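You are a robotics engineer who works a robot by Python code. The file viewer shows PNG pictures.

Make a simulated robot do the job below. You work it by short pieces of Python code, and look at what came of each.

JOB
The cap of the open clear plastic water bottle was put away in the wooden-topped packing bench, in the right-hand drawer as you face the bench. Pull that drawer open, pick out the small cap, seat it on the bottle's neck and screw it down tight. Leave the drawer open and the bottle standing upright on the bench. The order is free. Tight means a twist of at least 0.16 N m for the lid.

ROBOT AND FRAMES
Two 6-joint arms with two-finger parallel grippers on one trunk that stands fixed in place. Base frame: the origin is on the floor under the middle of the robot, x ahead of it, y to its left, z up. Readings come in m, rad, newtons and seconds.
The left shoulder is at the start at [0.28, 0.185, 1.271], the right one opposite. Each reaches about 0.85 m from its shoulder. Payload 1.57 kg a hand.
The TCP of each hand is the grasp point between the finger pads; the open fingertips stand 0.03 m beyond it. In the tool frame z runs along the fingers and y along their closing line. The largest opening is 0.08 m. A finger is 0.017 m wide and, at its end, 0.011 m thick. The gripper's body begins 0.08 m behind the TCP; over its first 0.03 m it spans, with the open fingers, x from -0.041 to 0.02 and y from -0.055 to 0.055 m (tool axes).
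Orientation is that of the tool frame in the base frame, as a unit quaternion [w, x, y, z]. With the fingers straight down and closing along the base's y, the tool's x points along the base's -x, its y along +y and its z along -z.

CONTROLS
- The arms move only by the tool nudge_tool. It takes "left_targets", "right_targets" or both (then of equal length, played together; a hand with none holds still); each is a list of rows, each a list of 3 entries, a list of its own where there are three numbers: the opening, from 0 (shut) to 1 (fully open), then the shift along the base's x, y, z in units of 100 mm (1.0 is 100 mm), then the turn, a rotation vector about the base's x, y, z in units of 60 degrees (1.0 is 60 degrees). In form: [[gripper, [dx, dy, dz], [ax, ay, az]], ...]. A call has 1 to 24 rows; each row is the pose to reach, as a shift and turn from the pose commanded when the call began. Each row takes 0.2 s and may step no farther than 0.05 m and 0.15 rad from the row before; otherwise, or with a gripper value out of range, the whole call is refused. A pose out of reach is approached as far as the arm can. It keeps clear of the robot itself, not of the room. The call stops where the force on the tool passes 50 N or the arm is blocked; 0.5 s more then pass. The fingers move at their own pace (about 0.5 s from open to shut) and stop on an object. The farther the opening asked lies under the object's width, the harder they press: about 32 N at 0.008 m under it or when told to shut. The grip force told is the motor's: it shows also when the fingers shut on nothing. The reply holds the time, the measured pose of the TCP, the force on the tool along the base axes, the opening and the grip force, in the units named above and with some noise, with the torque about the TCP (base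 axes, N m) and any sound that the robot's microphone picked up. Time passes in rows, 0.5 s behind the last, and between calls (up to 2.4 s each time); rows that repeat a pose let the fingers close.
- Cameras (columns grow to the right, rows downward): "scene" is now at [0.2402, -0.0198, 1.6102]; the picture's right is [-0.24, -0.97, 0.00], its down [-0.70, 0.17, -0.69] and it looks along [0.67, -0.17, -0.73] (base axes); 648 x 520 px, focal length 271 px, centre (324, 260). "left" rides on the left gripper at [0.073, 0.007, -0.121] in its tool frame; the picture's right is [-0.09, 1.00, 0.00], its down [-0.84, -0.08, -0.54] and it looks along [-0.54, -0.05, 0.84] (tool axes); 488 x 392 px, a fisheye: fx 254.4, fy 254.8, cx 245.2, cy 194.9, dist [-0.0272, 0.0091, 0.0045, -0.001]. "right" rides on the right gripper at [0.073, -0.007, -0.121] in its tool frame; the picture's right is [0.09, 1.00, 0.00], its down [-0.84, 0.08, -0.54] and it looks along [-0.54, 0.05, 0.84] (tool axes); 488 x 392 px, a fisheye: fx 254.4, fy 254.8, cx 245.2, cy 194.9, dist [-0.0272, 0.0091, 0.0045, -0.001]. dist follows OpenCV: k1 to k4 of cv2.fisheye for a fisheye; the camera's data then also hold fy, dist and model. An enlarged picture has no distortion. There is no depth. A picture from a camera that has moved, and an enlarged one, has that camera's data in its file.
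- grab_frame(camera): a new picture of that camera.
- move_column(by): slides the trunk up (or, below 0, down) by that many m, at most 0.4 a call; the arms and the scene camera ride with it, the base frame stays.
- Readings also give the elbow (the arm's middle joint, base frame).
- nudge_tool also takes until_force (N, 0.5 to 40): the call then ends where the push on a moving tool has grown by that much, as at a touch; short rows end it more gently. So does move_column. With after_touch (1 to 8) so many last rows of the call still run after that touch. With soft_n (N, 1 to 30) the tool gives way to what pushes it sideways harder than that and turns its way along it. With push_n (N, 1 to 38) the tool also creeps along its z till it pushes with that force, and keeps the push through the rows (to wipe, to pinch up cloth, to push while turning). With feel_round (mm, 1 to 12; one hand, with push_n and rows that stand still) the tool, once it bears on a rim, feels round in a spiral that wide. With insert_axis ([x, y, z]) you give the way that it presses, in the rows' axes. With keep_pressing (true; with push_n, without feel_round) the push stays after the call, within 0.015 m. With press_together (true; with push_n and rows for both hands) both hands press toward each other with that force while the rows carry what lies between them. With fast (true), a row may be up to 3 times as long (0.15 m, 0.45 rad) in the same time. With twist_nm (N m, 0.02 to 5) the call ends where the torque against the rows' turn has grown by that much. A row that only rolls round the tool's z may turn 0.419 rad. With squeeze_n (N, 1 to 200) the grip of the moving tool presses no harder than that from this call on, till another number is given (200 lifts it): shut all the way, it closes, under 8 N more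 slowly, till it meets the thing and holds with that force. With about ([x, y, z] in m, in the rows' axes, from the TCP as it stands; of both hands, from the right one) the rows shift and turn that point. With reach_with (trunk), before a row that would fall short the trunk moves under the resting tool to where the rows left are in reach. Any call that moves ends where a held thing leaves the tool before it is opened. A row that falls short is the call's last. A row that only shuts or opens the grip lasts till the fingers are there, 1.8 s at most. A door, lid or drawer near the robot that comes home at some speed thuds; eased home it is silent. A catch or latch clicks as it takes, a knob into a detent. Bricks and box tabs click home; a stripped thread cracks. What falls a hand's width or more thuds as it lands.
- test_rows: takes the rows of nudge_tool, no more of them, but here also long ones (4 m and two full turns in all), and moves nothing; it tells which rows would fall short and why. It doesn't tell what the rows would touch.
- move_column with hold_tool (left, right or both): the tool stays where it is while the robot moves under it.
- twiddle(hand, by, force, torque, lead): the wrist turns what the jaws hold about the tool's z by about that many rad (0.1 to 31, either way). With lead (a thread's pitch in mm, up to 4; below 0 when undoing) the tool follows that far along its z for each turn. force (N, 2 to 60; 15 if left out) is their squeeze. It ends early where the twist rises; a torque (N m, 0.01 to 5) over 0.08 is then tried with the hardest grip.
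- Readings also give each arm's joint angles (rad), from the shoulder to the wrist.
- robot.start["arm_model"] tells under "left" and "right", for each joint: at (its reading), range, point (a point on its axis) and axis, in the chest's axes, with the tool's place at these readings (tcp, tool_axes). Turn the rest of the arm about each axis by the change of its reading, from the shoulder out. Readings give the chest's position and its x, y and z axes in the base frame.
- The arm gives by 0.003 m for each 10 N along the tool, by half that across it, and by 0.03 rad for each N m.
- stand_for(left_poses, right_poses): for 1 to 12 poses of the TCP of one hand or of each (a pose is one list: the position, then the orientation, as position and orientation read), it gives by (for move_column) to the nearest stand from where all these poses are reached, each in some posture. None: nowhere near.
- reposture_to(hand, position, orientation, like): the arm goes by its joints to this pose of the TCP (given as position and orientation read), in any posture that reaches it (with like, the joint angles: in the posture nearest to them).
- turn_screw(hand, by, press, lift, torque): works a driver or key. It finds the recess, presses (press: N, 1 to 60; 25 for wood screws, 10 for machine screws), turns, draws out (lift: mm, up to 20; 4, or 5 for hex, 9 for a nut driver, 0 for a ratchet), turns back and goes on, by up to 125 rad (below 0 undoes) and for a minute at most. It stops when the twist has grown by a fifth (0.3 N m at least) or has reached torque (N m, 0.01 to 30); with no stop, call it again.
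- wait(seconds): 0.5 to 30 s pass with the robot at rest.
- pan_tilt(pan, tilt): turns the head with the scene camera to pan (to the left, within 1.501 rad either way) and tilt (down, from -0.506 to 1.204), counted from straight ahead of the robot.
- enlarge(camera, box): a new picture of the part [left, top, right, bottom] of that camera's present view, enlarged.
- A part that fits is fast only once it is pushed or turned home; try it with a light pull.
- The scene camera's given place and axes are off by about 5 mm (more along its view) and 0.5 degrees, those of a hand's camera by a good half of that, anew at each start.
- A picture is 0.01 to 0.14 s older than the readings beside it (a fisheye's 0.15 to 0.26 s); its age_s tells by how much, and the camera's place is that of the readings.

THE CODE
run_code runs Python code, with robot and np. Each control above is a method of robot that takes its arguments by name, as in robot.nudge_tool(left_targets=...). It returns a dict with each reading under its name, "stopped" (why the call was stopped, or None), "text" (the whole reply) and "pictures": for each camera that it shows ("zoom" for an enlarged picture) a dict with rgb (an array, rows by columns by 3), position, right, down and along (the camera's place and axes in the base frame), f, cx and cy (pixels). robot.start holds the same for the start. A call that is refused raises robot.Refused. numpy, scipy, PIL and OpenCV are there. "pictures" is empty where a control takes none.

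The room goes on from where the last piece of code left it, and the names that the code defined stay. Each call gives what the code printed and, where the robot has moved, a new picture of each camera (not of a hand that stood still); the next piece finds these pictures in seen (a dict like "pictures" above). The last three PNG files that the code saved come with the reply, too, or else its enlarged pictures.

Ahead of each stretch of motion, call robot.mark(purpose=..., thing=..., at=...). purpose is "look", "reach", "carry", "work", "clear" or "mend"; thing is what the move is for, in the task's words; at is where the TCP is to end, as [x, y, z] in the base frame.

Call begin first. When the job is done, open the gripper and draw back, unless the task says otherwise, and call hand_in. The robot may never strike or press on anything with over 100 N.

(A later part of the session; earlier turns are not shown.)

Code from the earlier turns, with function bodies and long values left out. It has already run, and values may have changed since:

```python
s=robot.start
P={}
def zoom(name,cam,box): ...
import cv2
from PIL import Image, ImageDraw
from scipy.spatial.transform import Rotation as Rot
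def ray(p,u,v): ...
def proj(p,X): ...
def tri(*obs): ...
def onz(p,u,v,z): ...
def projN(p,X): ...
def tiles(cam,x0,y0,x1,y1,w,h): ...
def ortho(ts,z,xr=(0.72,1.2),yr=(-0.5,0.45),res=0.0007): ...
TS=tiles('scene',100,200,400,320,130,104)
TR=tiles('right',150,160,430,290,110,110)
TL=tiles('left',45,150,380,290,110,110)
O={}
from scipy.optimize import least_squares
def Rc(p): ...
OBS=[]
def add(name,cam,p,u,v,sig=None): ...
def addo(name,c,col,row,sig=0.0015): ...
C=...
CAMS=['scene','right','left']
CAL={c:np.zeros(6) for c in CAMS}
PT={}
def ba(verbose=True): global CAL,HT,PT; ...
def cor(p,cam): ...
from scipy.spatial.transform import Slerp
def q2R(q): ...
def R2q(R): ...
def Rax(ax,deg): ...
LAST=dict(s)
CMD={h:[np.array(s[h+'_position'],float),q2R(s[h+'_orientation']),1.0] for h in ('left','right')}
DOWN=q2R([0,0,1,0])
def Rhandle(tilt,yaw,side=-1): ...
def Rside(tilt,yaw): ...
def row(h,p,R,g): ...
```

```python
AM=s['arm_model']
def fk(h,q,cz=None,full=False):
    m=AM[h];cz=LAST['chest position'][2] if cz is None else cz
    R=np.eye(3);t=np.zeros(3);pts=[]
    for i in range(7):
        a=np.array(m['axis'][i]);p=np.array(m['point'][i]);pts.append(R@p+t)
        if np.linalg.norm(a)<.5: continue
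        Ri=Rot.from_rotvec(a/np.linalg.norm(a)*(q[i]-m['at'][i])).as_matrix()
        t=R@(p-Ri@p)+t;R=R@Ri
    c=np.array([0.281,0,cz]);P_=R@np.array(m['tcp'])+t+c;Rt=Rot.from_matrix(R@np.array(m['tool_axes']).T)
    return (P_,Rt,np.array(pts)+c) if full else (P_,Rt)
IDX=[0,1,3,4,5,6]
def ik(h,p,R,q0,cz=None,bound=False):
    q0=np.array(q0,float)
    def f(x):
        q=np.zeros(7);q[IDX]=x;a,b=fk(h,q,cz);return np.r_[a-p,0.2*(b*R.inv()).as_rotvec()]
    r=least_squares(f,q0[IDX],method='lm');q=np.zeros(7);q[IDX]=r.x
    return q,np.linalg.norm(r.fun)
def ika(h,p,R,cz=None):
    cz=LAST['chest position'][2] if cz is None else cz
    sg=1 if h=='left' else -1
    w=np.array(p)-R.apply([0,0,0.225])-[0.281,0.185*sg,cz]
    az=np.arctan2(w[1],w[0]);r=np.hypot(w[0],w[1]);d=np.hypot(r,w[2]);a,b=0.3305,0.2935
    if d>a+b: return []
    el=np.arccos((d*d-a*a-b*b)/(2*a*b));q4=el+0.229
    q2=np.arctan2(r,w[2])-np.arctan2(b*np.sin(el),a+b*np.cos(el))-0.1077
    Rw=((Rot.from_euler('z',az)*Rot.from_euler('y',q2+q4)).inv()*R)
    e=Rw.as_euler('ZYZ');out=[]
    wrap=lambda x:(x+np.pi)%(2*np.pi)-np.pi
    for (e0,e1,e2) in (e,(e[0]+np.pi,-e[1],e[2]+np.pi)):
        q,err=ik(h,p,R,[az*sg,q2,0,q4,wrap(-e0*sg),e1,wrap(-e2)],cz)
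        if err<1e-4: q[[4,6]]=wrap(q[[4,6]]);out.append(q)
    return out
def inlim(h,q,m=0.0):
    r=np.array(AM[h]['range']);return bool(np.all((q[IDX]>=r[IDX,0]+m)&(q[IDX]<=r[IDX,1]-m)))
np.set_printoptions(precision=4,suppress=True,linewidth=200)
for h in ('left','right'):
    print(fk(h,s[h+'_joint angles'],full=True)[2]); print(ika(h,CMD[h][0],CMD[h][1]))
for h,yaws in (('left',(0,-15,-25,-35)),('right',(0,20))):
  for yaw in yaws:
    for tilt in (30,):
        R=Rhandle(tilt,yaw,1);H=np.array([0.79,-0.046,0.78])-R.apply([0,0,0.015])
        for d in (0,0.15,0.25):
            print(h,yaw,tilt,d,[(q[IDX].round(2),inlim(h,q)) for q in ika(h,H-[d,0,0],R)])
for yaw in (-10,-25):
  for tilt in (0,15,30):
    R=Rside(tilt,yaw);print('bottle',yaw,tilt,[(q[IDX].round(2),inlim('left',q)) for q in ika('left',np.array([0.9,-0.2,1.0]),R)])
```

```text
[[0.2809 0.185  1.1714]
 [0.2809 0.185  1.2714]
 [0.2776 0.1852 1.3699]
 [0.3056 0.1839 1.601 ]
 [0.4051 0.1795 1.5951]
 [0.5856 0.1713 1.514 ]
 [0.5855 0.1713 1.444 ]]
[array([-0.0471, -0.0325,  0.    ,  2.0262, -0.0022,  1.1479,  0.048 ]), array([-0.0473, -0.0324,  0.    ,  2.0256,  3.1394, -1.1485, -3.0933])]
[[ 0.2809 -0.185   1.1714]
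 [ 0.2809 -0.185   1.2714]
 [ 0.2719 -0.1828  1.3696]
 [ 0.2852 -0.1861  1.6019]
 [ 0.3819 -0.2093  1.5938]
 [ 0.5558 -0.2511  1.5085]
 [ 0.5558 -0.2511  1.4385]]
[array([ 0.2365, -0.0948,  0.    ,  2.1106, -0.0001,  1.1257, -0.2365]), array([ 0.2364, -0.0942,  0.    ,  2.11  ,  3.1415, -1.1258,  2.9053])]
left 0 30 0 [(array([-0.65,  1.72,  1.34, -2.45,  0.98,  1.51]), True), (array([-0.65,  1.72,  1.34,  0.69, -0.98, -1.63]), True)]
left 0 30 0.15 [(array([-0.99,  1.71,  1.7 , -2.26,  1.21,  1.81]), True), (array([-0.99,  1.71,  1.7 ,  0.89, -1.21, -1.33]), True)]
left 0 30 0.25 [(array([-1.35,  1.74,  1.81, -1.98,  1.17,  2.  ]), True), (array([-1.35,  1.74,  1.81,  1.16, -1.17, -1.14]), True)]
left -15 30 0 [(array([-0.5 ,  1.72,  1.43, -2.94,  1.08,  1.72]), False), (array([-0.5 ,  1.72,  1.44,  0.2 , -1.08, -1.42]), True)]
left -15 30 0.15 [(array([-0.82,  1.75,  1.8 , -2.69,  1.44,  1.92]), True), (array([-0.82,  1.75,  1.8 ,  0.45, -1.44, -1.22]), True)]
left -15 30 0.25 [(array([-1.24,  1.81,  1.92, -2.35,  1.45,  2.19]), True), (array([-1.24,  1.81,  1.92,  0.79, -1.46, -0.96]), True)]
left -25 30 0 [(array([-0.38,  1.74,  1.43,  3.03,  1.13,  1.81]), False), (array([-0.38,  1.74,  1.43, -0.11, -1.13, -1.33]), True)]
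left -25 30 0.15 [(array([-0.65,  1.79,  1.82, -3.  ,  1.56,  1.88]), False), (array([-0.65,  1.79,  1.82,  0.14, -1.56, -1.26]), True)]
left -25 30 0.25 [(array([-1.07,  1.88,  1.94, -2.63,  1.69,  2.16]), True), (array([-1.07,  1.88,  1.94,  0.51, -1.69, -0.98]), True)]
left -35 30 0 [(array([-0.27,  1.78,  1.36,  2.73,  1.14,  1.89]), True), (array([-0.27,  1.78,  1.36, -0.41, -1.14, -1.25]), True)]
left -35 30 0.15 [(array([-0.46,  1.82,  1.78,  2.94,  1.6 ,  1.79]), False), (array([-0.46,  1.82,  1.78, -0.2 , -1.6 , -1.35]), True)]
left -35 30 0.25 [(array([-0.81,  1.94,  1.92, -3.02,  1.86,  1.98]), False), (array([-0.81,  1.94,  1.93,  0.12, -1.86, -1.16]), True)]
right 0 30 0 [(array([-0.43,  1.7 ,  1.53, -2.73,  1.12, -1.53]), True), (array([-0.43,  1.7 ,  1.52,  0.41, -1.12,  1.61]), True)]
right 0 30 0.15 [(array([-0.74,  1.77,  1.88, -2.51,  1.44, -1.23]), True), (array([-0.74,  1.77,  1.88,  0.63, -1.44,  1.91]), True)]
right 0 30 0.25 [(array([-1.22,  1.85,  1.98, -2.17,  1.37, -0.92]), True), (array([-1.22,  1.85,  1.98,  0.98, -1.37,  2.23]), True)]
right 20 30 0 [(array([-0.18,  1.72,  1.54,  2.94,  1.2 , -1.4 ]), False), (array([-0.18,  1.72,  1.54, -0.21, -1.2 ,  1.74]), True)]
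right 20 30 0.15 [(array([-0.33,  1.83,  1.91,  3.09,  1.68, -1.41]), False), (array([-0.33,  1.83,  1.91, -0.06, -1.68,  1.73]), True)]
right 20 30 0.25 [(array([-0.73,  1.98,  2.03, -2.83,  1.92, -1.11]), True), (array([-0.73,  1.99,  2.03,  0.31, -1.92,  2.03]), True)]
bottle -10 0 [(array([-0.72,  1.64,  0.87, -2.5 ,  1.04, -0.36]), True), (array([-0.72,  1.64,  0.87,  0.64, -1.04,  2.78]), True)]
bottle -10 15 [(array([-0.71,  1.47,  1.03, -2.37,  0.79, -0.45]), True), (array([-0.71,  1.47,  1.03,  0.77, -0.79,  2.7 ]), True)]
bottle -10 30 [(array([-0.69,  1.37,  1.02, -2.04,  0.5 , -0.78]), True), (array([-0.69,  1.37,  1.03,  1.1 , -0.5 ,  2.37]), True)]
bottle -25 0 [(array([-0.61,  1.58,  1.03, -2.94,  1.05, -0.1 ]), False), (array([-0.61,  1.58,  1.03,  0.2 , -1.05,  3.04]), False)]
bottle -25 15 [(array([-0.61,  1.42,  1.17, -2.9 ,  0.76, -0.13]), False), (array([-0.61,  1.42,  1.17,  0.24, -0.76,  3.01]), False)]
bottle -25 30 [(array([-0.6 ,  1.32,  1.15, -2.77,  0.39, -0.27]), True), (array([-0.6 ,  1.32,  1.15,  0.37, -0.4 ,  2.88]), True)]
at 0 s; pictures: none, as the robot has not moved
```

```python
from scipy.interpolate import CubicSpline, PchipInterpolator
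def arm3(h,w,cz=None):
    cz=LAST['chest position'][2] if cz is None else cz
    sg=1 if h=='left' else -1
    w=np.array(w)-[0.281,0.185*sg,cz]
    az=np.arctan2(w[1],w[0]);r=np.hypot(w[0],w[1]);d=np.hypot(r,w[2]);a,b=0.3305,0.2935
    el=np.arccos((d*d-a*a-b*b)/(2*a*b))
    return az*sg,np.arctan2(r,w[2])-np.arctan2(b*np.sin(el),a+b*np.cos(el))-0.1077,el+0.229
def wristpath(h,q0,q1,n=100,bulge=(0,0,0)):
    w0=fk(h,q0,full=True)[2][5];w1=fk(h,q1,full=True)[2][5];out=[]
    e0=np.array(q0)[[0,1,3]]-arm3(h,w0);e1=np.array(q1)[[0,1,3]]-arm3(h,w1)
    for t in np.linspace(0,1,n):
        q=(1-t)*np.array(q0)+t*np.array(q1)
        q[[0,1,3]]=np.array(arm3(h,(1-t)*w0+t*w1+4*t*(1-t)*np.array(bulge)))+(1-t)*e0+t*e1
        out.append(fk(h,q))
    return out
def resample(path,n=None,dl=0.045,da=0.135,ease=True):
    Ps=np.array([a[0] for a in path]);Rs=Rot.concatenate([a[1] for a in path])
    c=np.r_[0,np.cumsum(np.maximum(np.linalg.norm(np.diff(Ps,axis=0),axis=1)/dl,(Rs[1:]*Rs[:-1].inv()).magnitude()/da)+1e-9)]
    if n is None: n=int(np.ceil(c[-1]+(1.3 if ease else 0)))
    w=np.ones(n)
    if ease and n>=4: w[0]=.55;w[-1]=.4;w[-2]=.75
    elif ease and n>=2: w[-1]=.6
    u=np.clip(np.cumsum(w)/w.sum()*c[-1],0,c[-1]);sl=Slerp(c,Rs)
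    return [(np.array([np.interp(x,c,Ps[:,k]) for k in range(3)]),sl(x)) for x in u]
HC=np.array([0.79,-0.046,0.78])
for yaw,tilt in ((-15,30),(-22,30),(-28,30),(-35,30),(-22,38),(-28,38)):
    R=Rhandle(tilt,yaw,-1);H=HC-R.apply([0,0,0.015]);pre=H-R.apply([0,0,0.09])
    q1=[q for q in ika('left',pre,R) if q[5]<0][0]
    pa=resample(wristpath('left',LAST['left_joint angles'],q1),n=14,ease=False)
    ds=[0.1,0.16,0.2,0.22,0.24,0.26,0.28,0.3,0.32]
    rows=[row('left',p,r,.5) for p,r in pa]+[row('left',H,R,.5)]+[row('left',H-[d,0,0],R,.5) for d in ds]
    print(yaw,tilt,q1,robot.test_rows(left_targets=rows)['text'][:400])
print([p.round(3) for p,r in pa])
```

```text
-15 30 [-0.5586  1.5944  0.      1.8496  0.2309 -1.3605  1.7972] left hand would fall short: row 19, 20, 21, 22, 23, 24 (row 19: the arm would meet the robot's body; short by 0.006 m and 0.0 rad; no clear posture reaches the last pose from here; it does with the tool turned by [-0.262, -0.349, -0.279] rad about the base axes; with reach_with the robot looks for a place from which the rows are in reach)
-22 30 [-0.4145  1.6182  0.      1.8501 -0.0198 -1.4154  1.7767] left hand would fall short: row 20, 21, 22, 23, 24 (row 20: the arm would meet the robot's body; short by 0.016 m and 0.0 rad; the last pose is in reach with the trunk moved by 0.1 m; with reach_with the robot looks for a place from which the rows are in reach)
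-28 30 [-0.2881  1.6391  0.      1.8213 -0.2377 -1.4227  1.7532] left hand would fall short: row 20, 21, 22, 23, 24 (row 20: the arm would meet the robot's body; short by 0.007 m and 0.0 rad; the last pose is in reach with the trunk moved by 0.1 m; with reach_with the robot looks for a place from which the rows are in reach)
-35 30 [-0.1505  1.665   0.      1.754  -0.4873 -1.3917  1.7496] left hand would fall short: row 21, 22, 23, 24 (row 21: the arm would meet the robot's body; short by 0.013 m and 0.0 rad; no clear posture reaches the last pose from here; it does with the tool turned by [-0.122, -0.209, 0.07] rad about the base axes; with reach_with the robot looks for a place from which the rows are in reach)
-22 38 [-0.3812  1.5008  0.      1.9042 -0.0808 -1.2258  1.83  ] left hand would fall short: row 21, 22, 23, 24 (row 21: the arm would meet the robot's body; short by 0.006 m and 0.0 rad; no clear posture reaches the last pose from here; it does with the tool turned by [-0.332, -0.349, -0.209] rad about the base axes; with reach_with the robot looks for a place from which the rows are in reach)
-28 38 [-0.2658  1.5274  0.      1.8727 -0.2896 -1.2427  1.8353] left hand would fall short: row 22, 23, 24 (row 22: the arm would meet the robot's body; short by 0.014 m and 0.0 rad; the last pose is in reach with the trunk moved by 0.1 m; with reach_with the robot looks for a place from which the rows are in reach)
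[array([0.591, 0.17 , 1.243]), array([0.597, 0.167, 1.197]), array([0.601, 0.162, 1.151]), array([0.604, 0.155, 1.105]), array([0.609, 0.145, 1.06 ]), array([0.615, 0.132, 1.016]), array([0.625, 0.116, 0.974]), array([0.638, 0.099, 0.936]), array([0.652, 0.082, 0.907]), array([0.667, 0.064, 0.883]), array([0.681, 0.048, 0.865]), array([0.694, 0.032, 0.852]), array([0.707, 0.017, 0.843]), array([0.717, 0.003, 0.837])]
at 0 s; pictures: scene
```

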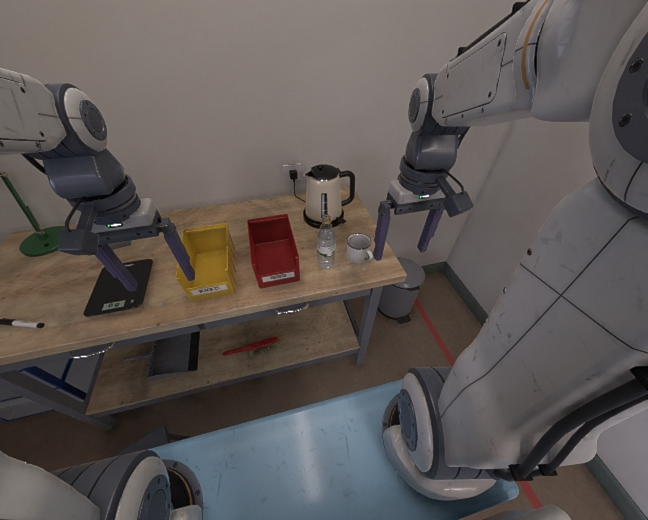

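```python
print(tri(('left0',306,12),('right0',408,58)),tri(('left0',332,78),('right0',409,119)),tri(('left0',390,60),('right0',452,115)))
zoom('s5','scene',[312,208,342,232])
zoom('s6','scene',[296,208,358,274])
zoom('s7','scene',[270,294,315,322])
```

```text
(array([0.366 , 0.4154, 0.4326]), [0.0018, 0.0018]) (array([0.6339, 0.5114, 0.4164]), [0.0002, 0.0002]) (array([0.541 , 0.7646, 0.443 ]), [0.0012, 0.0012])
s5 {'position': array([ 0.2402, -0.0198,  1.6102]), 'right': array([-0.2401, -0.9707,  0.    ]), 'down': array([-0.7045,  0.1743, -0.688 ]), 'along': array([ 0.6679, -0.1652, -0.7257]), 'f': 4330.1, 'cx': 276.0, 'cy': 900.0, 'age_s': 0.029, 'rgb': (520, 648, 3)}
s6 {'position': array([ 0.2402, -0.0198,  1.6102]), 'right': array([-0.2401, -0.9707,  0.    ]), 'down': array([-0.7045,  0.1743, -0.688 ]), 'along': array([ 0.6679, -0.1652, -0.7257]), 'f': 2132.2, 'cx': 300.4, 'cy': 409.7, 'age_s': 0.029, 'rgb': (520, 648, 3)}
s7 {'position': array([ 0.2402, -0.0198,  1.6102]), 'right': array([-0.2401, -0.9707,  0.    ]), 'down': array([-0.7045,  0.1743, -0.688 ]), 'along': array([ 0.6679, -0.1652, -0.7257]), 'f': 3897.1, 'cx': 777.6, 'cy': -431.2, 'age_s': 0.029, 'rgb': (520, 648, 3)}
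at 0 s; pictures: 059_zoom.png, 060_zoom.png, 061_zoom.png
```

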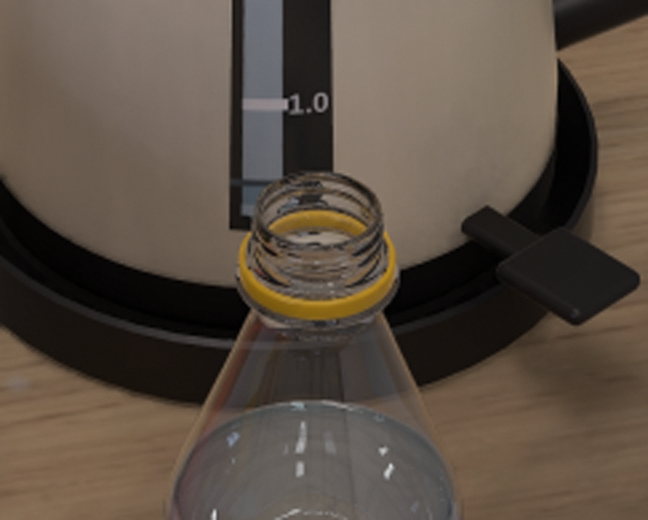

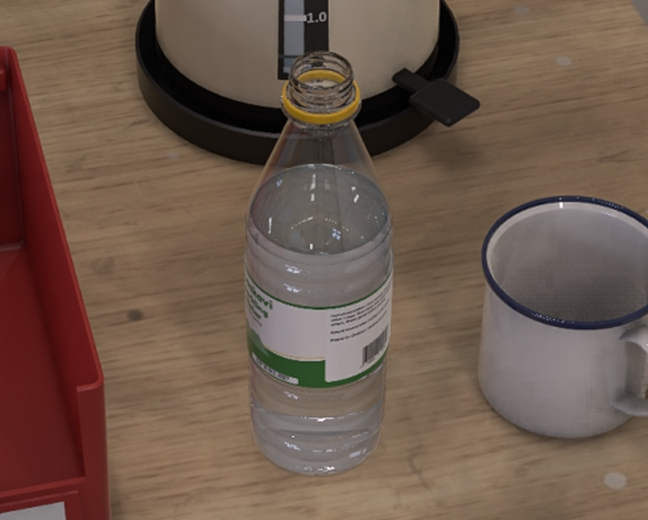

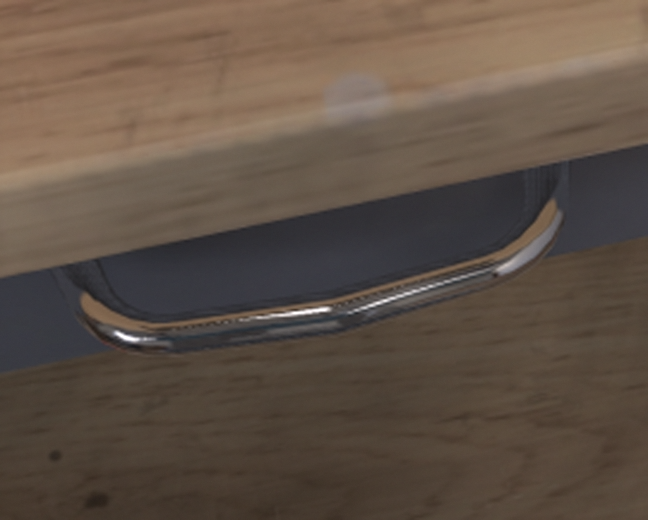

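```python
LOG=[]
def pose(h,r=None):
    r=r or LAST;return np.array(r[h+'_position'],float),q2R(r[h+'_orientation'])
def show(r,hs=('left','right')):
    print('t',r.get('clock'),'stopped',r['stopped'],'chest z',r['chest position'][2])
    for h in hs:
        if h+'_position' in r:
            print(h,r[h+'_position'],r[h+'_orientation'],'F',r[h+'_force'],'M',r[h+'_moment'],'gap',r[h+'_finger_gap'],'grip',r[h+'_gripper_force'],'q',r[h+'_joint angles'])
    ex={k:v for k,v in r.items() if k not in s and k not in('text','pictures')}
    if ex: print(ex)
def sync(h):
    CMD[h][0],CMD[h][1]=pose(h)
def go(left=None,right=None,test=False,**kw):
    a={};hs=[]
    for h,pa in (('left',left),('right',right)):
        if pa is not None: a[h+'_targets']=[row(h,*x) for x in pa];hs.append(h)
    if test: 
        t=robot.test_rows(**a)['text'];print(t);return t
    r=robot.nudge_tool(**a,**kw);LAST.update({k:v for k,v in r.items()});LOG.append(r);show(r,hs)
    for h,pa in (('left',left),('right',right)):
        if pa is not None:
            CMD[h]=[np.array(pa[-1][0],float),pa[-1][1],pa[-1][2]]
            p,R=pose(h);print(' err',(p-CMD[h][0]).round(4),(R*CMD[h][1].inv()).as_rotvec().round(4))
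            if r['stopped'] or any(k in kw for k in ('soft_n','push_n')): sync(h)
    return r
def withg(pa,g0,g1=None):
    g1=g0 if g1 is None else g1
    return [(p,R,g) for (p,R),g in zip(pa,np.linspace(g0,g1,len(pa)+1)[1:])]
RH=Rhandle(33,-28,-1);HC=np.array([0.79,-0.04,0.78]);pre=HC-RH.apply([0,0,0.115])
q1=[q for q in ika('left',pre,RH) if q[5]<0][0]
pa=withg(resample(wristpath('left',LAST['left_joint angles'],q1)),1,0.45)
print(len(pa),pre,q1,max((p+R.apply([0,0,.03]))[0] for p,R,g in pa))
t=go(left=pa,test=True)
if 'short' not in t or 'no row' in t.lower():
    robot.mark(purpose='reach',thing='handle of the right-hand drawer',at=[float(a) for a in HC-RH.apply([0,0,0.015])])
    r=go(left=pa)
```

```text
17 [0.7048 0.014  0.8353] [-0.2488  1.5877  0.      1.8895 -0.2809 -1.3903  1.7624] 0.7270573164706317
every row is in reach
t 4.0 stopped None chest z 1.2713
left [0.7032, 0.0149, 0.8339] [0.177, -0.523, 0.683, -0.479] F [0.2, -0.2, 0.1] M [0.01, 0.01, 0.0] gap 0.0359 grip 0.1 q [-0.248, 1.588, 0.0, 1.89, -0.281, -1.396, 1.765]
{"left joints allow a turn about the tool's z of": [4.712, -1.222]}
 err [-0.0016  0.0009 -0.0014] [-0.0039 -0.0002  0.0034]
at 4 s; pictures: scene, left
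```

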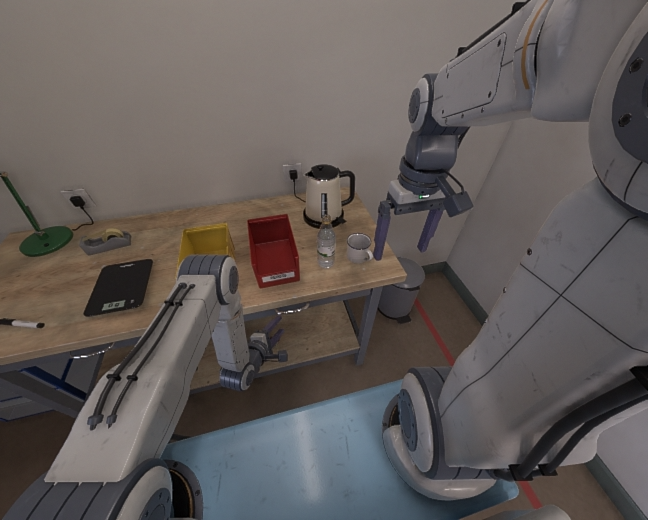

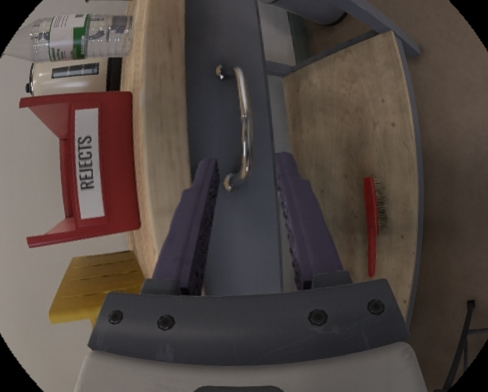

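```python
P['left1']=seen['left'];P['scene1']=seen['scene']
def zoom(name,cam,box):
    z=robot.enlarge(camera=cam,box=[int(b) for b in box]); P[name]=z['pictures']['zoom'];P[name]['cam']=cam
zoom('l3','left',[160,50,310,200])
zoom('l4','left',[10,80,190,260])
zoom('s8','scene',[250,290,330,350])
```

```text
at 4 s; pictures: 065_zoom.png, 066_zoom.png, 067_zoom.png
```

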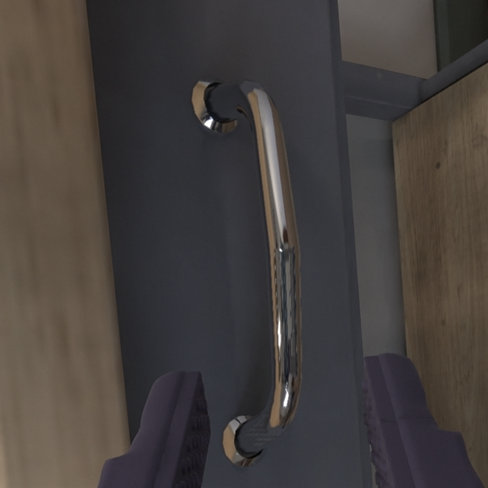

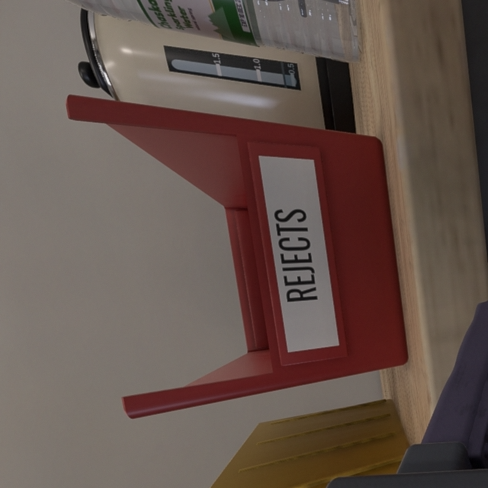

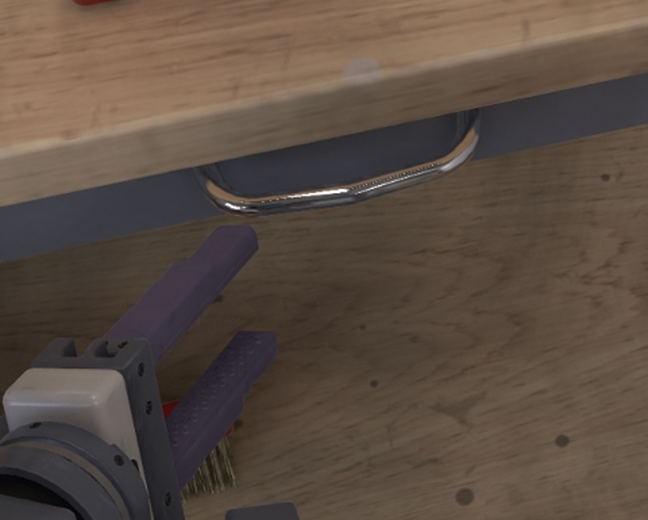

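```python
add('rTR','left','l4',259,156,.003);add('rBR','left','l4',314,159,.003);add('rTL','left','l4',288,352,.003);add('rBL','left','l4',338,345,.003)
add('redtopR','left','l4',69,97,.004);add('redtopL','left','l4',130,416,.004)
add('hM','left','l3',284.5,250,.002);add('hM','scene','s7',335,318,.0015)
ba(['h','red','ring','rB','rT'])
p=cor('l3','left');zz=PT['hM'][2]
print('feet',onz(p,215,107,zz),onz(p,245,440,zz))
print('bends',onz(p,262,108,zz),onz(p,287,390,zz))
def onx(p,u,v,x):
    o,d=ray(p,u,v);return (o+d*(x-o[0])/d[0]).round(4)
print('bench lower edge',onx(p,110,250,0.774))
xf=onz(p,215,107,zz)[0];print('front bottom',onx(p,352,250,xf))
pL,RL=pose('left')
for sg in (1,-1):
    X=pL+RL.apply([0,sg*0.018,0.03]);print(proj(cor('s8','scene'),X),proj(P['s8'],X),proj(p,X),proj(P['l3'],X))
print('in tool',RL.inv().apply(PT['hM']-pL))
```

```text
HT 0.8831 0.0035 rms 0.56 n 69
scene [ 0.0021 -0.0026 -0.0105  0.0052  0.0063  0.0041] [0.003  0.0031 0.0038 0.0034 0.0034 0.0028]
right [ 0.0014  0.0012  0.0036 -0.0021  0.0019  0.0008] [0.0016 0.0017 0.0031 0.0029 0.0027 0.0026]
left [-0.0006 -0.001  -0.0003  0.0007 -0.0059  0.0003] [0.0017 0.0013 0.0027 0.0032 0.0031 0.0028]
hL [ 0.7857 -0.0008  0.7923] [0.0063 0.0029 0.0106] [0. 0.]
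hM [ 0.7858 -0.0494  0.7817] [0.0045 0.0013 0.0039] [0.3 1. ]
hR [ 0.7922 -0.0933  0.7792] [0.0045 0.002  0.0064] [1.  0.2 0.6]
rBL [0.8346 0.0327 0.9188] [0.0028 0.0014 0.0022] [0.3 0.1 0.1]
rBR [ 0.8342 -0.072   0.919 ] [0.0029 0.0012 0.0022] [0.6 0.5 0.8]
rTL [0.835  0.0332 0.9422] [0.0027 0.0014 0.0021] [0.4 0.4 0.4]
rTR [ 0.8356 -0.0733  0.9424] [0.0028 0.0013 0.0022] [0.6 2.3 1.4]
redtopL [0.8369 0.053  1.0056] [0.0025 0.0015 0.0022] [0.3 0.5 0.6]
redtopR [ 0.836  -0.092   1.0065] [0.0027 0.0013 0.0022] [0.8 0.3 0.4]
ring [ 0.8985 -0.2001  1.0834] [0.0042 0.0014 0.0031] [0.6 0.3 0.6]
feet [ 0.8281 -0.113   0.7817] [0.8257 0.0138 0.7817]
bends [ 0.7933 -0.0984  0.7817] [ 0.791  -0.0032  0.7817]
bench lower edge [ 0.774  -0.0435  0.8452]
front bottom [ 0.8281 -0.0627  0.7218]
[258.629  331.7438] [272.1373 317.8133] [368.0902 388.312 ] [361.7039 383.4346]
[243.1951 252.8086] [256.8487 238.1278] [217.8009 401.0269] [211.2264 396.0708]
in tool [ 0.011  -0.0008  0.1164]
at 4 s; pictures: none, as the robot has not moved
```

```python
def line(h,p1,R1=None,n=None,dl=0.045,da=0.135,ease=True):
    p0,R0,_=CMD[h];R1=R0 if R1 is None else R1
    return resample([(p0,R0),(np.array(p1,float),R1)],n=n,dl=dl,da=da,ease=ease)
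HC=np.array([0.786,-0.047,0.782]);Hg=HC-RH.apply([0,0,0.012])
robot.mark(purpose='reach',thing='handle of the right-hand drawer',at=[float(a) for a in Hg])
pa=withg(line('left',Hg,n=5),0.42)+[(Hg,RH,0.0)]
r=go(left=pa)
print(r['text'])
```

```text
t 6.0 stopped None chest z 1.2713
left [0.7765, -0.0409, 0.789] [0.177, -0.522, 0.683, -0.479] F [0.2, -0.9, 0.2] M [0.05, -0.02, -0.01] gap 0.0112 grip 31.7 q [-0.351, 1.716, 0.0, 1.443, -0.211, -1.089, 1.862]
{"left joints allow a turn about the tool's z of": [4.712, -1.047]}
 err [-0.0006  0.0005  0.0012] [-0.0036 -0.0012  0.0021]
clock: 6.0
left_position: [0.7765, -0.0409, 0.789]
left_orientation: [0.177, -0.522, 0.683, -0.479]
left_force: [0.2, -0.9, 0.2]
left_moment: [0.05, -0.02, -0.01]
left_finger_gap: 0.0112
left_gripper_force: 31.7
left_joint angles: [-0.351, 1.716, 0.0, 1.443, -0.211, -1.089, 1.862]
left_elbow: [0.5819, 0.0734, 1.1883]
right_position: [0.5557, -0.2513, 1.2833]
right_orientation: [0.0, 0.0, 1.0, 0.0]
right_force: [-0.1, -0.3, 0.3]
right_moment: [0.01, -0.01, -0.01]
right_finger_gap: 0.0798
right_gripper_force: 0.0
right_joint angles: [0.236, -0.094, 0.0, 2.11, 0.0, 1.126, -0.236]
right_elbow: [0.2844, -0.1873, 1.6011]
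left joints allow a turn about the tool's z of: [4.712, -1.047]
trunk travel left (down, up): [-0.866, 0.124]
chest position: [0.2801, -0.0002, 1.2713]
chest axes: [[1.0, -0.0001, -0.0002], [0.0001, 1.0, 0.0], [0.0002, 0.0, 1.0]]
head pan, tilt: [-0.243, 0.812]
at 6 s; pictures: scene, left
```

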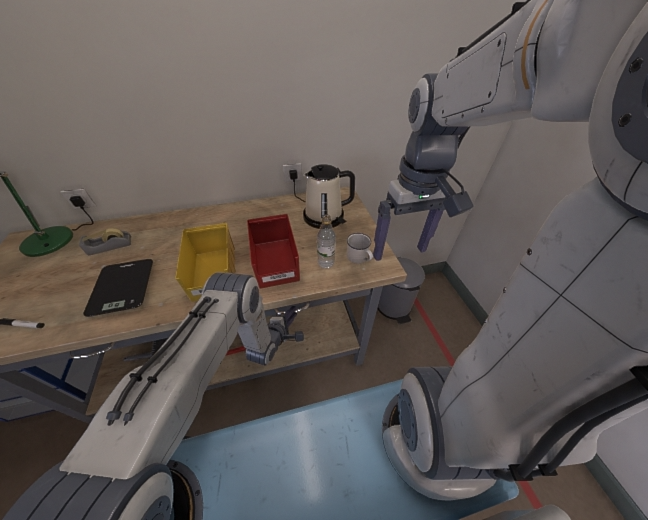

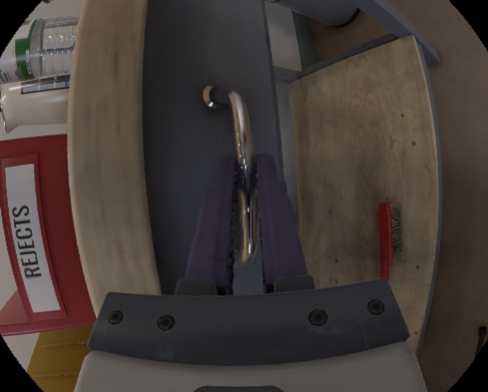

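```python
P['left2']=seen['left'];zoom('l5','left',[0,30,170,290]);zoom('l6','left',[180,70,300,270])
for d in (0.20,0.21,0.22,0.23,0.24,0.25):
    E=Hg-[d,0,0]
    pa=withg(line('left',E,n=10),0)+[(E+[-0.012,0.015,0.012],RH,.6),(E+[-0.02,0.03,0.03],RH,.7),(E+[-0.015,0.035,0.07],RH,.8),(E+[0,0.035,0.11],RH,.8)]
    print(d,end=' ');go(left=pa,test=True)
```

```text
0.2 every row is in reach
0.21 every row is in reach
0.22 every row is in reach
0.23 every row is in reach
0.24 every row is in reach
0.25 left hand would fall short: row 10, 11, 12 (row 10: the arm would meet the robot's body; short by 0.008 m and 0.0 rad; another posture of the arm reaches the last pose; with reach_with the robot looks for a place from which the rows are in reach)
at 6 s; pictures: scene, 070_zoom.png, 071_zoom.png
```

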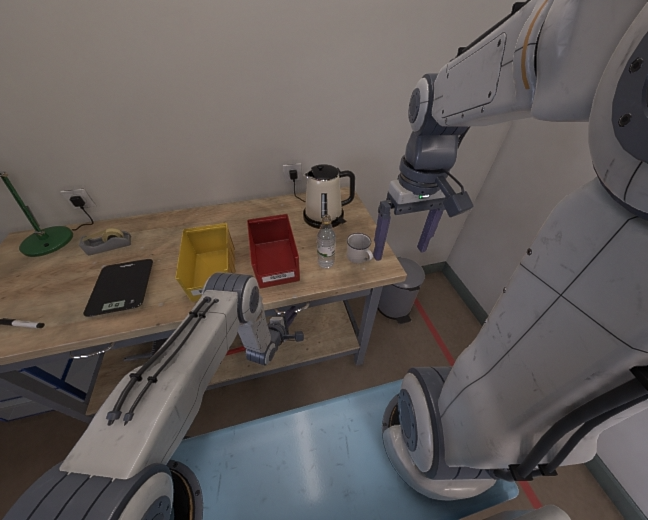

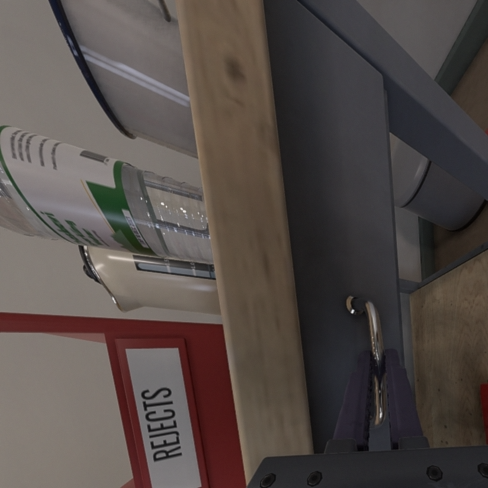

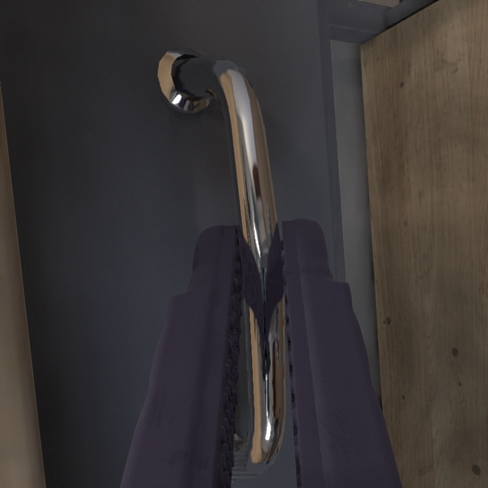

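```python
E=Hg-[0.235,0,0]
robot.mark(purpose='work',thing='right-hand drawer',at=[float(a) for a in E])
w=np.array([.4,.8,1,1,1,1,1,1,.8,.5]);u=np.cumsum(w)/w.sum()
r=go(left=[(Hg-[0.17*a,0,0],RH,0.0) for a in u],soft_n=8)
if not r['stopped'] and r['left_finger_gap']>0.008:
    p0,R0=pose('left');dx=E[0]-p0[0]
    r=go(left=[(p0+[dx*a,0,0],R0,0.0) for a in np.linspace(0,1,7)[1:]],until_force=18)
```

```text
t 8.5 stopped None chest z 1.2713
left [0.6075, -0.0422, 0.7884] [0.18, -0.523, 0.683, -0.477] F [4.0, 0.5, 0.2] M [0.23, -0.11, 0.1] gap 0.0112 grip 32.1 q [-0.653, 1.782, 0.0, 1.874, 0.084, -1.585, 1.908]
{"left joints allow a turn about the tool's z of": [4.887, -1.047]}
 err [ 0.0004 -0.0008  0.0006] [ 0.002  -0.0023  0.007 ]
t 11.6 stopped None chest z 1.2712
left [0.543, -0.0424, 0.7885] [0.179, -0.521, 0.684, -0.479] F [3.3, -3.4, -1.7] M [0.18, -0.06, 0.04] gap 0.0112 grip 32.1 q [-0.901, 1.847, 0.0, 1.962, 0.298, -1.707, 2.072]
{"left joints allow a turn about the tool's z of": [5.061, -0.873]}
 err [ 0.0009 -0.0002  0.0001] [-0.0021 -0.0023 -0.0055]
at 12 s; pictures: scene, left
```

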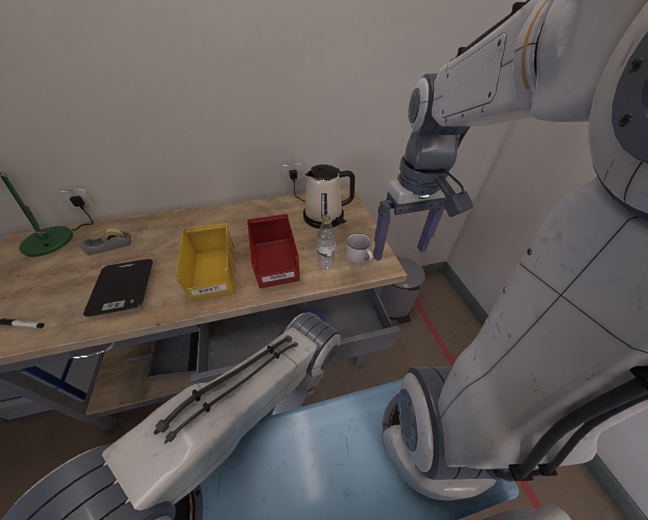

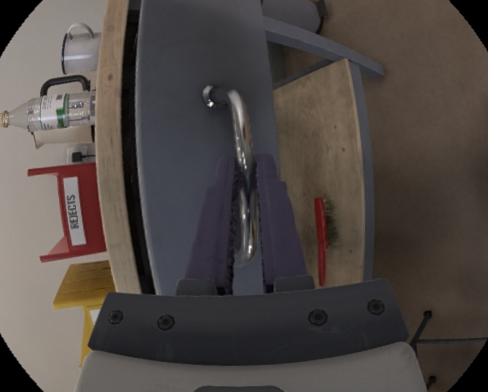

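```python
P['left3']=seen['left']
zoom('l7','left',[0,70,110,170])
P['right3']=robot.grab_frame(camera='right')['pictures']['right']
zoom('r4','right',[170,40,420,220])
zoom('s9','scene',[190,280,410,400])
Image.fromarray(np.array(P['right3']['rgb'],np.uint8)).resize((976,784),Image.BICUBIC).save('a.png')
Image.fromarray(np.array(P['r4']['rgb'],np.uint8)).save('b.png')
Image.fromarray(np.array(P['s9']['rgb'],np.uint8)).save('c.png')
```

```text
at 12 s; pictures: a.png, b.png, c.png
```

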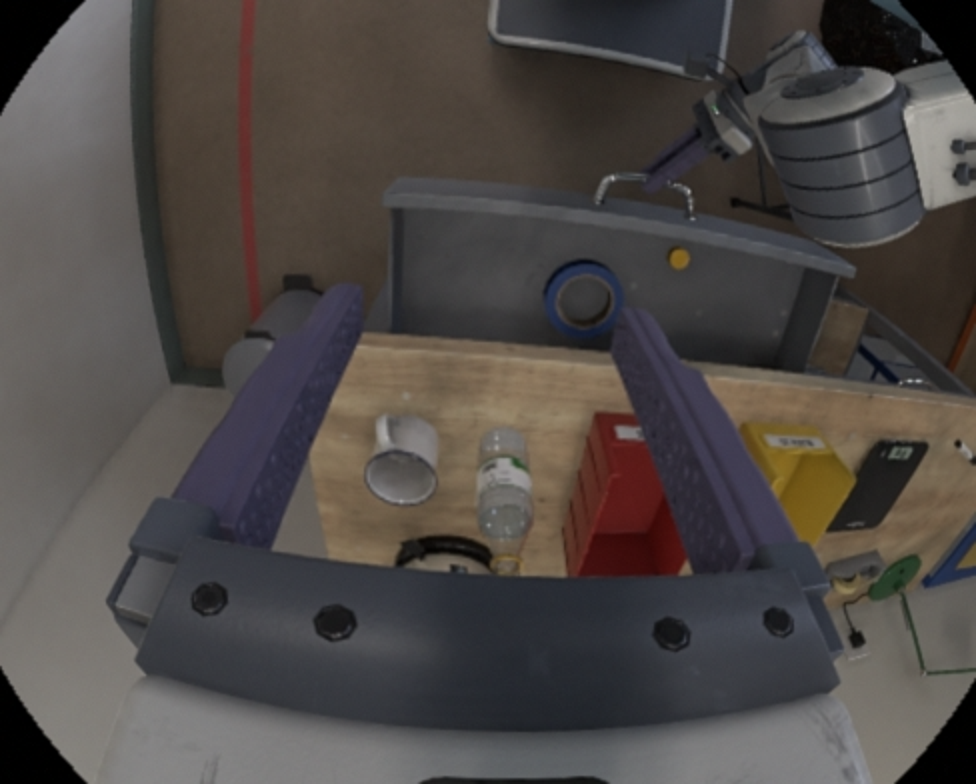

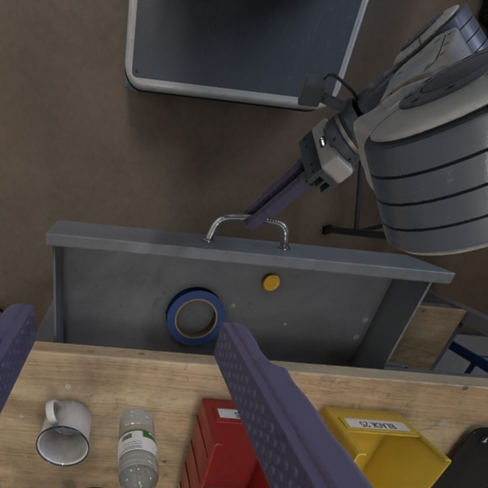

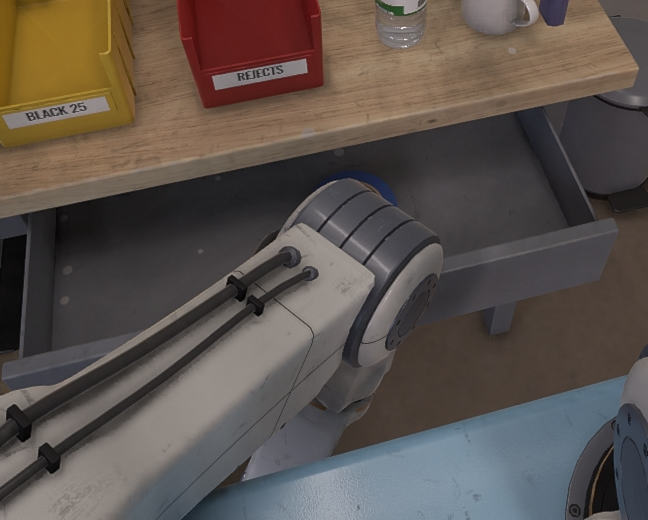

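```python
zoom('r5','right',[315,105,365,155])
p=cor('r4','right')
for z in (0.73,0.745,0.76): print(z,'cap',onz(p,271.5,282,z),'tape',onz(p,196,318,z+0.02))
print('front top inner',onz(p,272,268,0.84),onz(p,272,259,0.84))
Image.fromarray(np.array(P['r5']['rgb'],np.uint8)).save('a.png')
Image.fromarray(np.array(P['l7']['rgb'],np.uint8)).resize((976,976),Image.BICUBIC).save('b.png')
```

```text
0.73 cap [0.6697 0.0374 0.73  ] tape [ 0.7466 -0.0956  0.75  ]
0.745 cap [0.6656 0.0308 0.745 ] tape [ 0.7406 -0.0993  0.765 ]
0.76 cap [0.6615 0.0243 0.76  ] tape [ 0.7345 -0.103   0.78  ]
front top inner [ 0.618  -0.0168  0.84  ] [ 0.6048 -0.0211  0.84  ]
at 12 s; pictures: a.png, b.png
```

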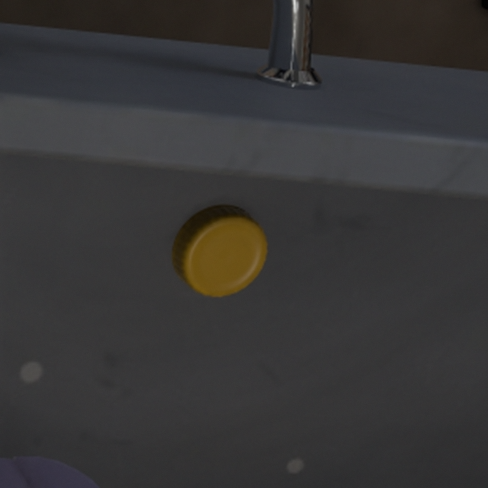

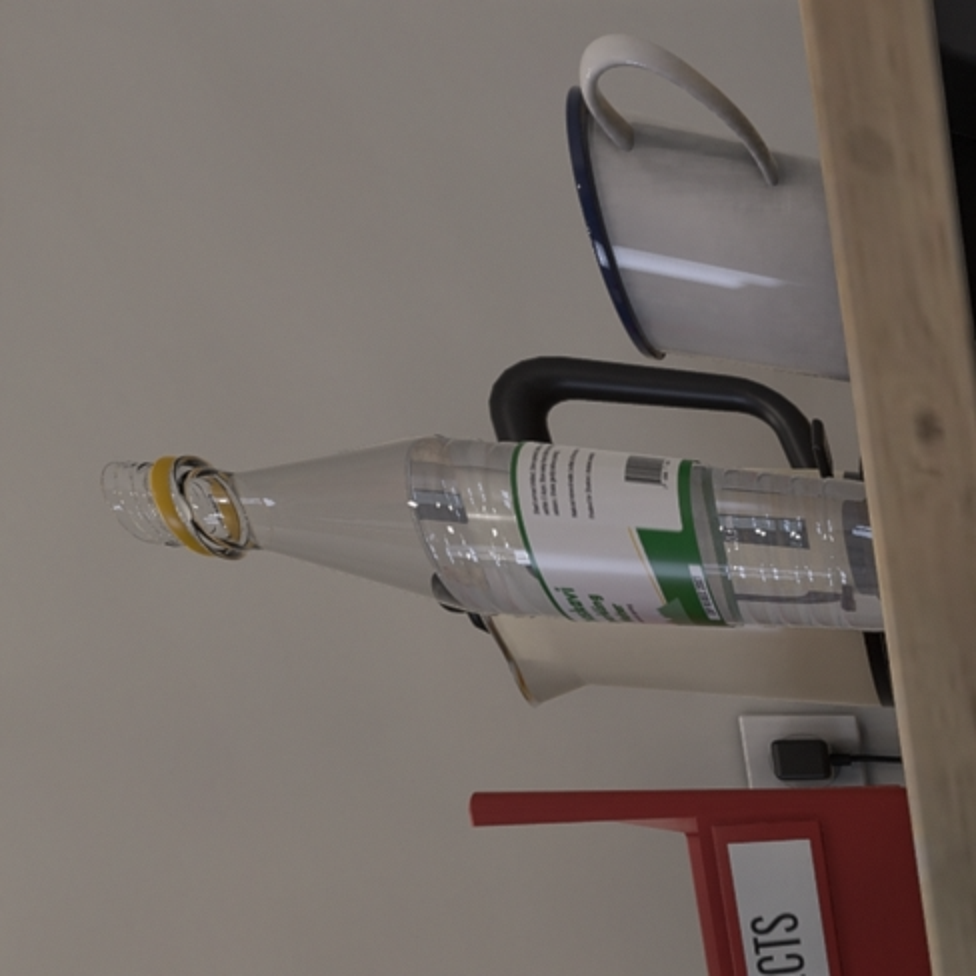

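```python
add('ring','left','l7',94.5,253.5,.002)
add('redtopR','left','l7',236,397,.003);add('rTR','left','l7',364,422,.002);add('rBR','left','l7',405,419.5,.002)
add('rTR','left','l5',126,349,.004);add('rBR','left','l5',178,348,.004)
add('knot2','left','l7',464,211,.003);add('knot2','left','l5',235,68,.005);add('knot2','scene','s2',562,149,.002)
ba(['hM','red','ring','knot','mug'])
def overlay(p,cam,circles,name,sc=2,pts=(),corr=True):
    q=cor(p,cam) if corr else (P[p] if isinstance(p,str) else p)
    im=Image.fromarray(np.array(q['rgb'],np.uint8));im=im.resize((im.width*sc,im.height*sc),Image.BICUBIC);d=ImageDraw.Draw(im)
    for c in circles:
        t=np.linspace(0,2*np.pi,60);X=np.stack([np.cos(t),np.sin(t),0*t],1)*c[1]
        if len(c)>2: X=c[2].apply(X)
        for u,v in projN(q,X+np.array(c[0]))*sc: d.ellipse([u-1,v-1,u+1,v+1],fill=(255,0,255))
    for X in pts:
        u,v=projN(q,np.array(X))*sc;d.line([u-6,v,u+6,v],fill=(0,255,255));d.line([u,v-6,u,v+6],fill=(0,255,255))
    im.save(name)
B=PT['ring'].copy()
cs=[(B,0.0155),(B+[0,0,0.0155],0.0128),([B[0],B[1],HT+0.14],0.030),([B[0],B[1],HT+0.11],0.030),([B[0],B[1],HT+0.005],0.029)]
overlay('l7','left',cs,'a.png');overlay('s6','scene',cs,'b.png');overlay('r1','right',cs,'c.png')
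for x in (0.885,0.89,0.895,0.90,0.905):
    print(x,robot.test_rows(right_targets=[row('right',[x,-0.2,z],DOWN,1) for z in (1.145,1.115)])['text'])
    print(robot.stand_for(right_poses=[[x,-0.2,z,0,0,1,0] for z in (1.145,1.115)])['text'])
```

```text
HT 0.8843 0.0031 rms 0.6 n 78
scene [ 0.0017 -0.0023 -0.0098  0.0045  0.0077  0.004 ] [0.003  0.003  0.0034 0.0033 0.0033 0.0027]
right [ 0.001   0.0006  0.0036 -0.0011  0.0021  0.001 ] [0.0015 0.0016 0.0031 0.0026 0.0026 0.0025]
left [-0.0003 -0.0019  0.0003  0.0011 -0.0087  0.0006] [0.0015 0.0011 0.0026 0.0025 0.0022 0.0025]
hM [ 0.7838 -0.0496  0.7833] [0.0037 0.0012 0.0031] [0.2 0.6]
knot [ 0.7598 -0.201   0.8824] [0.0025 0.0013 0.0032] [1.3 0.3 1.1]
knot2 [ 0.7727 -0.2069  0.8609] [0.0025 0.0016 0.0022] [0.5 0.2 0.6]
mug [ 0.9023 -0.3241  0.9629] [0.0033 0.0018 0.0033] [0.2 0.2 0.3]
redtopL [0.8357 0.0519 1.0053] [0.0022 0.0012 0.0022] [0.4 0.5 0.4]
redtopR [ 0.835  -0.0928  1.006 ] [0.0022 0.0012 0.0021] [0.8 0.6 0.5 0.8]
ring [ 0.898  -0.2006  1.0825] [0.0025 0.0012 0.0022] [0.4 0.2 0.9 0.2]
0.885 every row is in reach
by: None
0.89 every row is in reach
by: None
0.895 every row is in reach
by: None
0.9 right hand would fall short: row 1 (row 1: the arm is stretched; short by 0.004 m and 0.0 rad; another posture of the arm reaches the last pose; with reach_with the robot looks for a place from which the rows are in reach)
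by: None
0.905 right hand would fall short: row 1, 2 (row 1: the arm is stretched; short by 0.01 m and 0.0 rad; the last pose is in reach with the trunk moved by 0.05 m; with reach_with the robot looks for a place from which the rows are in reach)
by: None
at 12 s; pictures: scene, a.png, b.png, c.png
```

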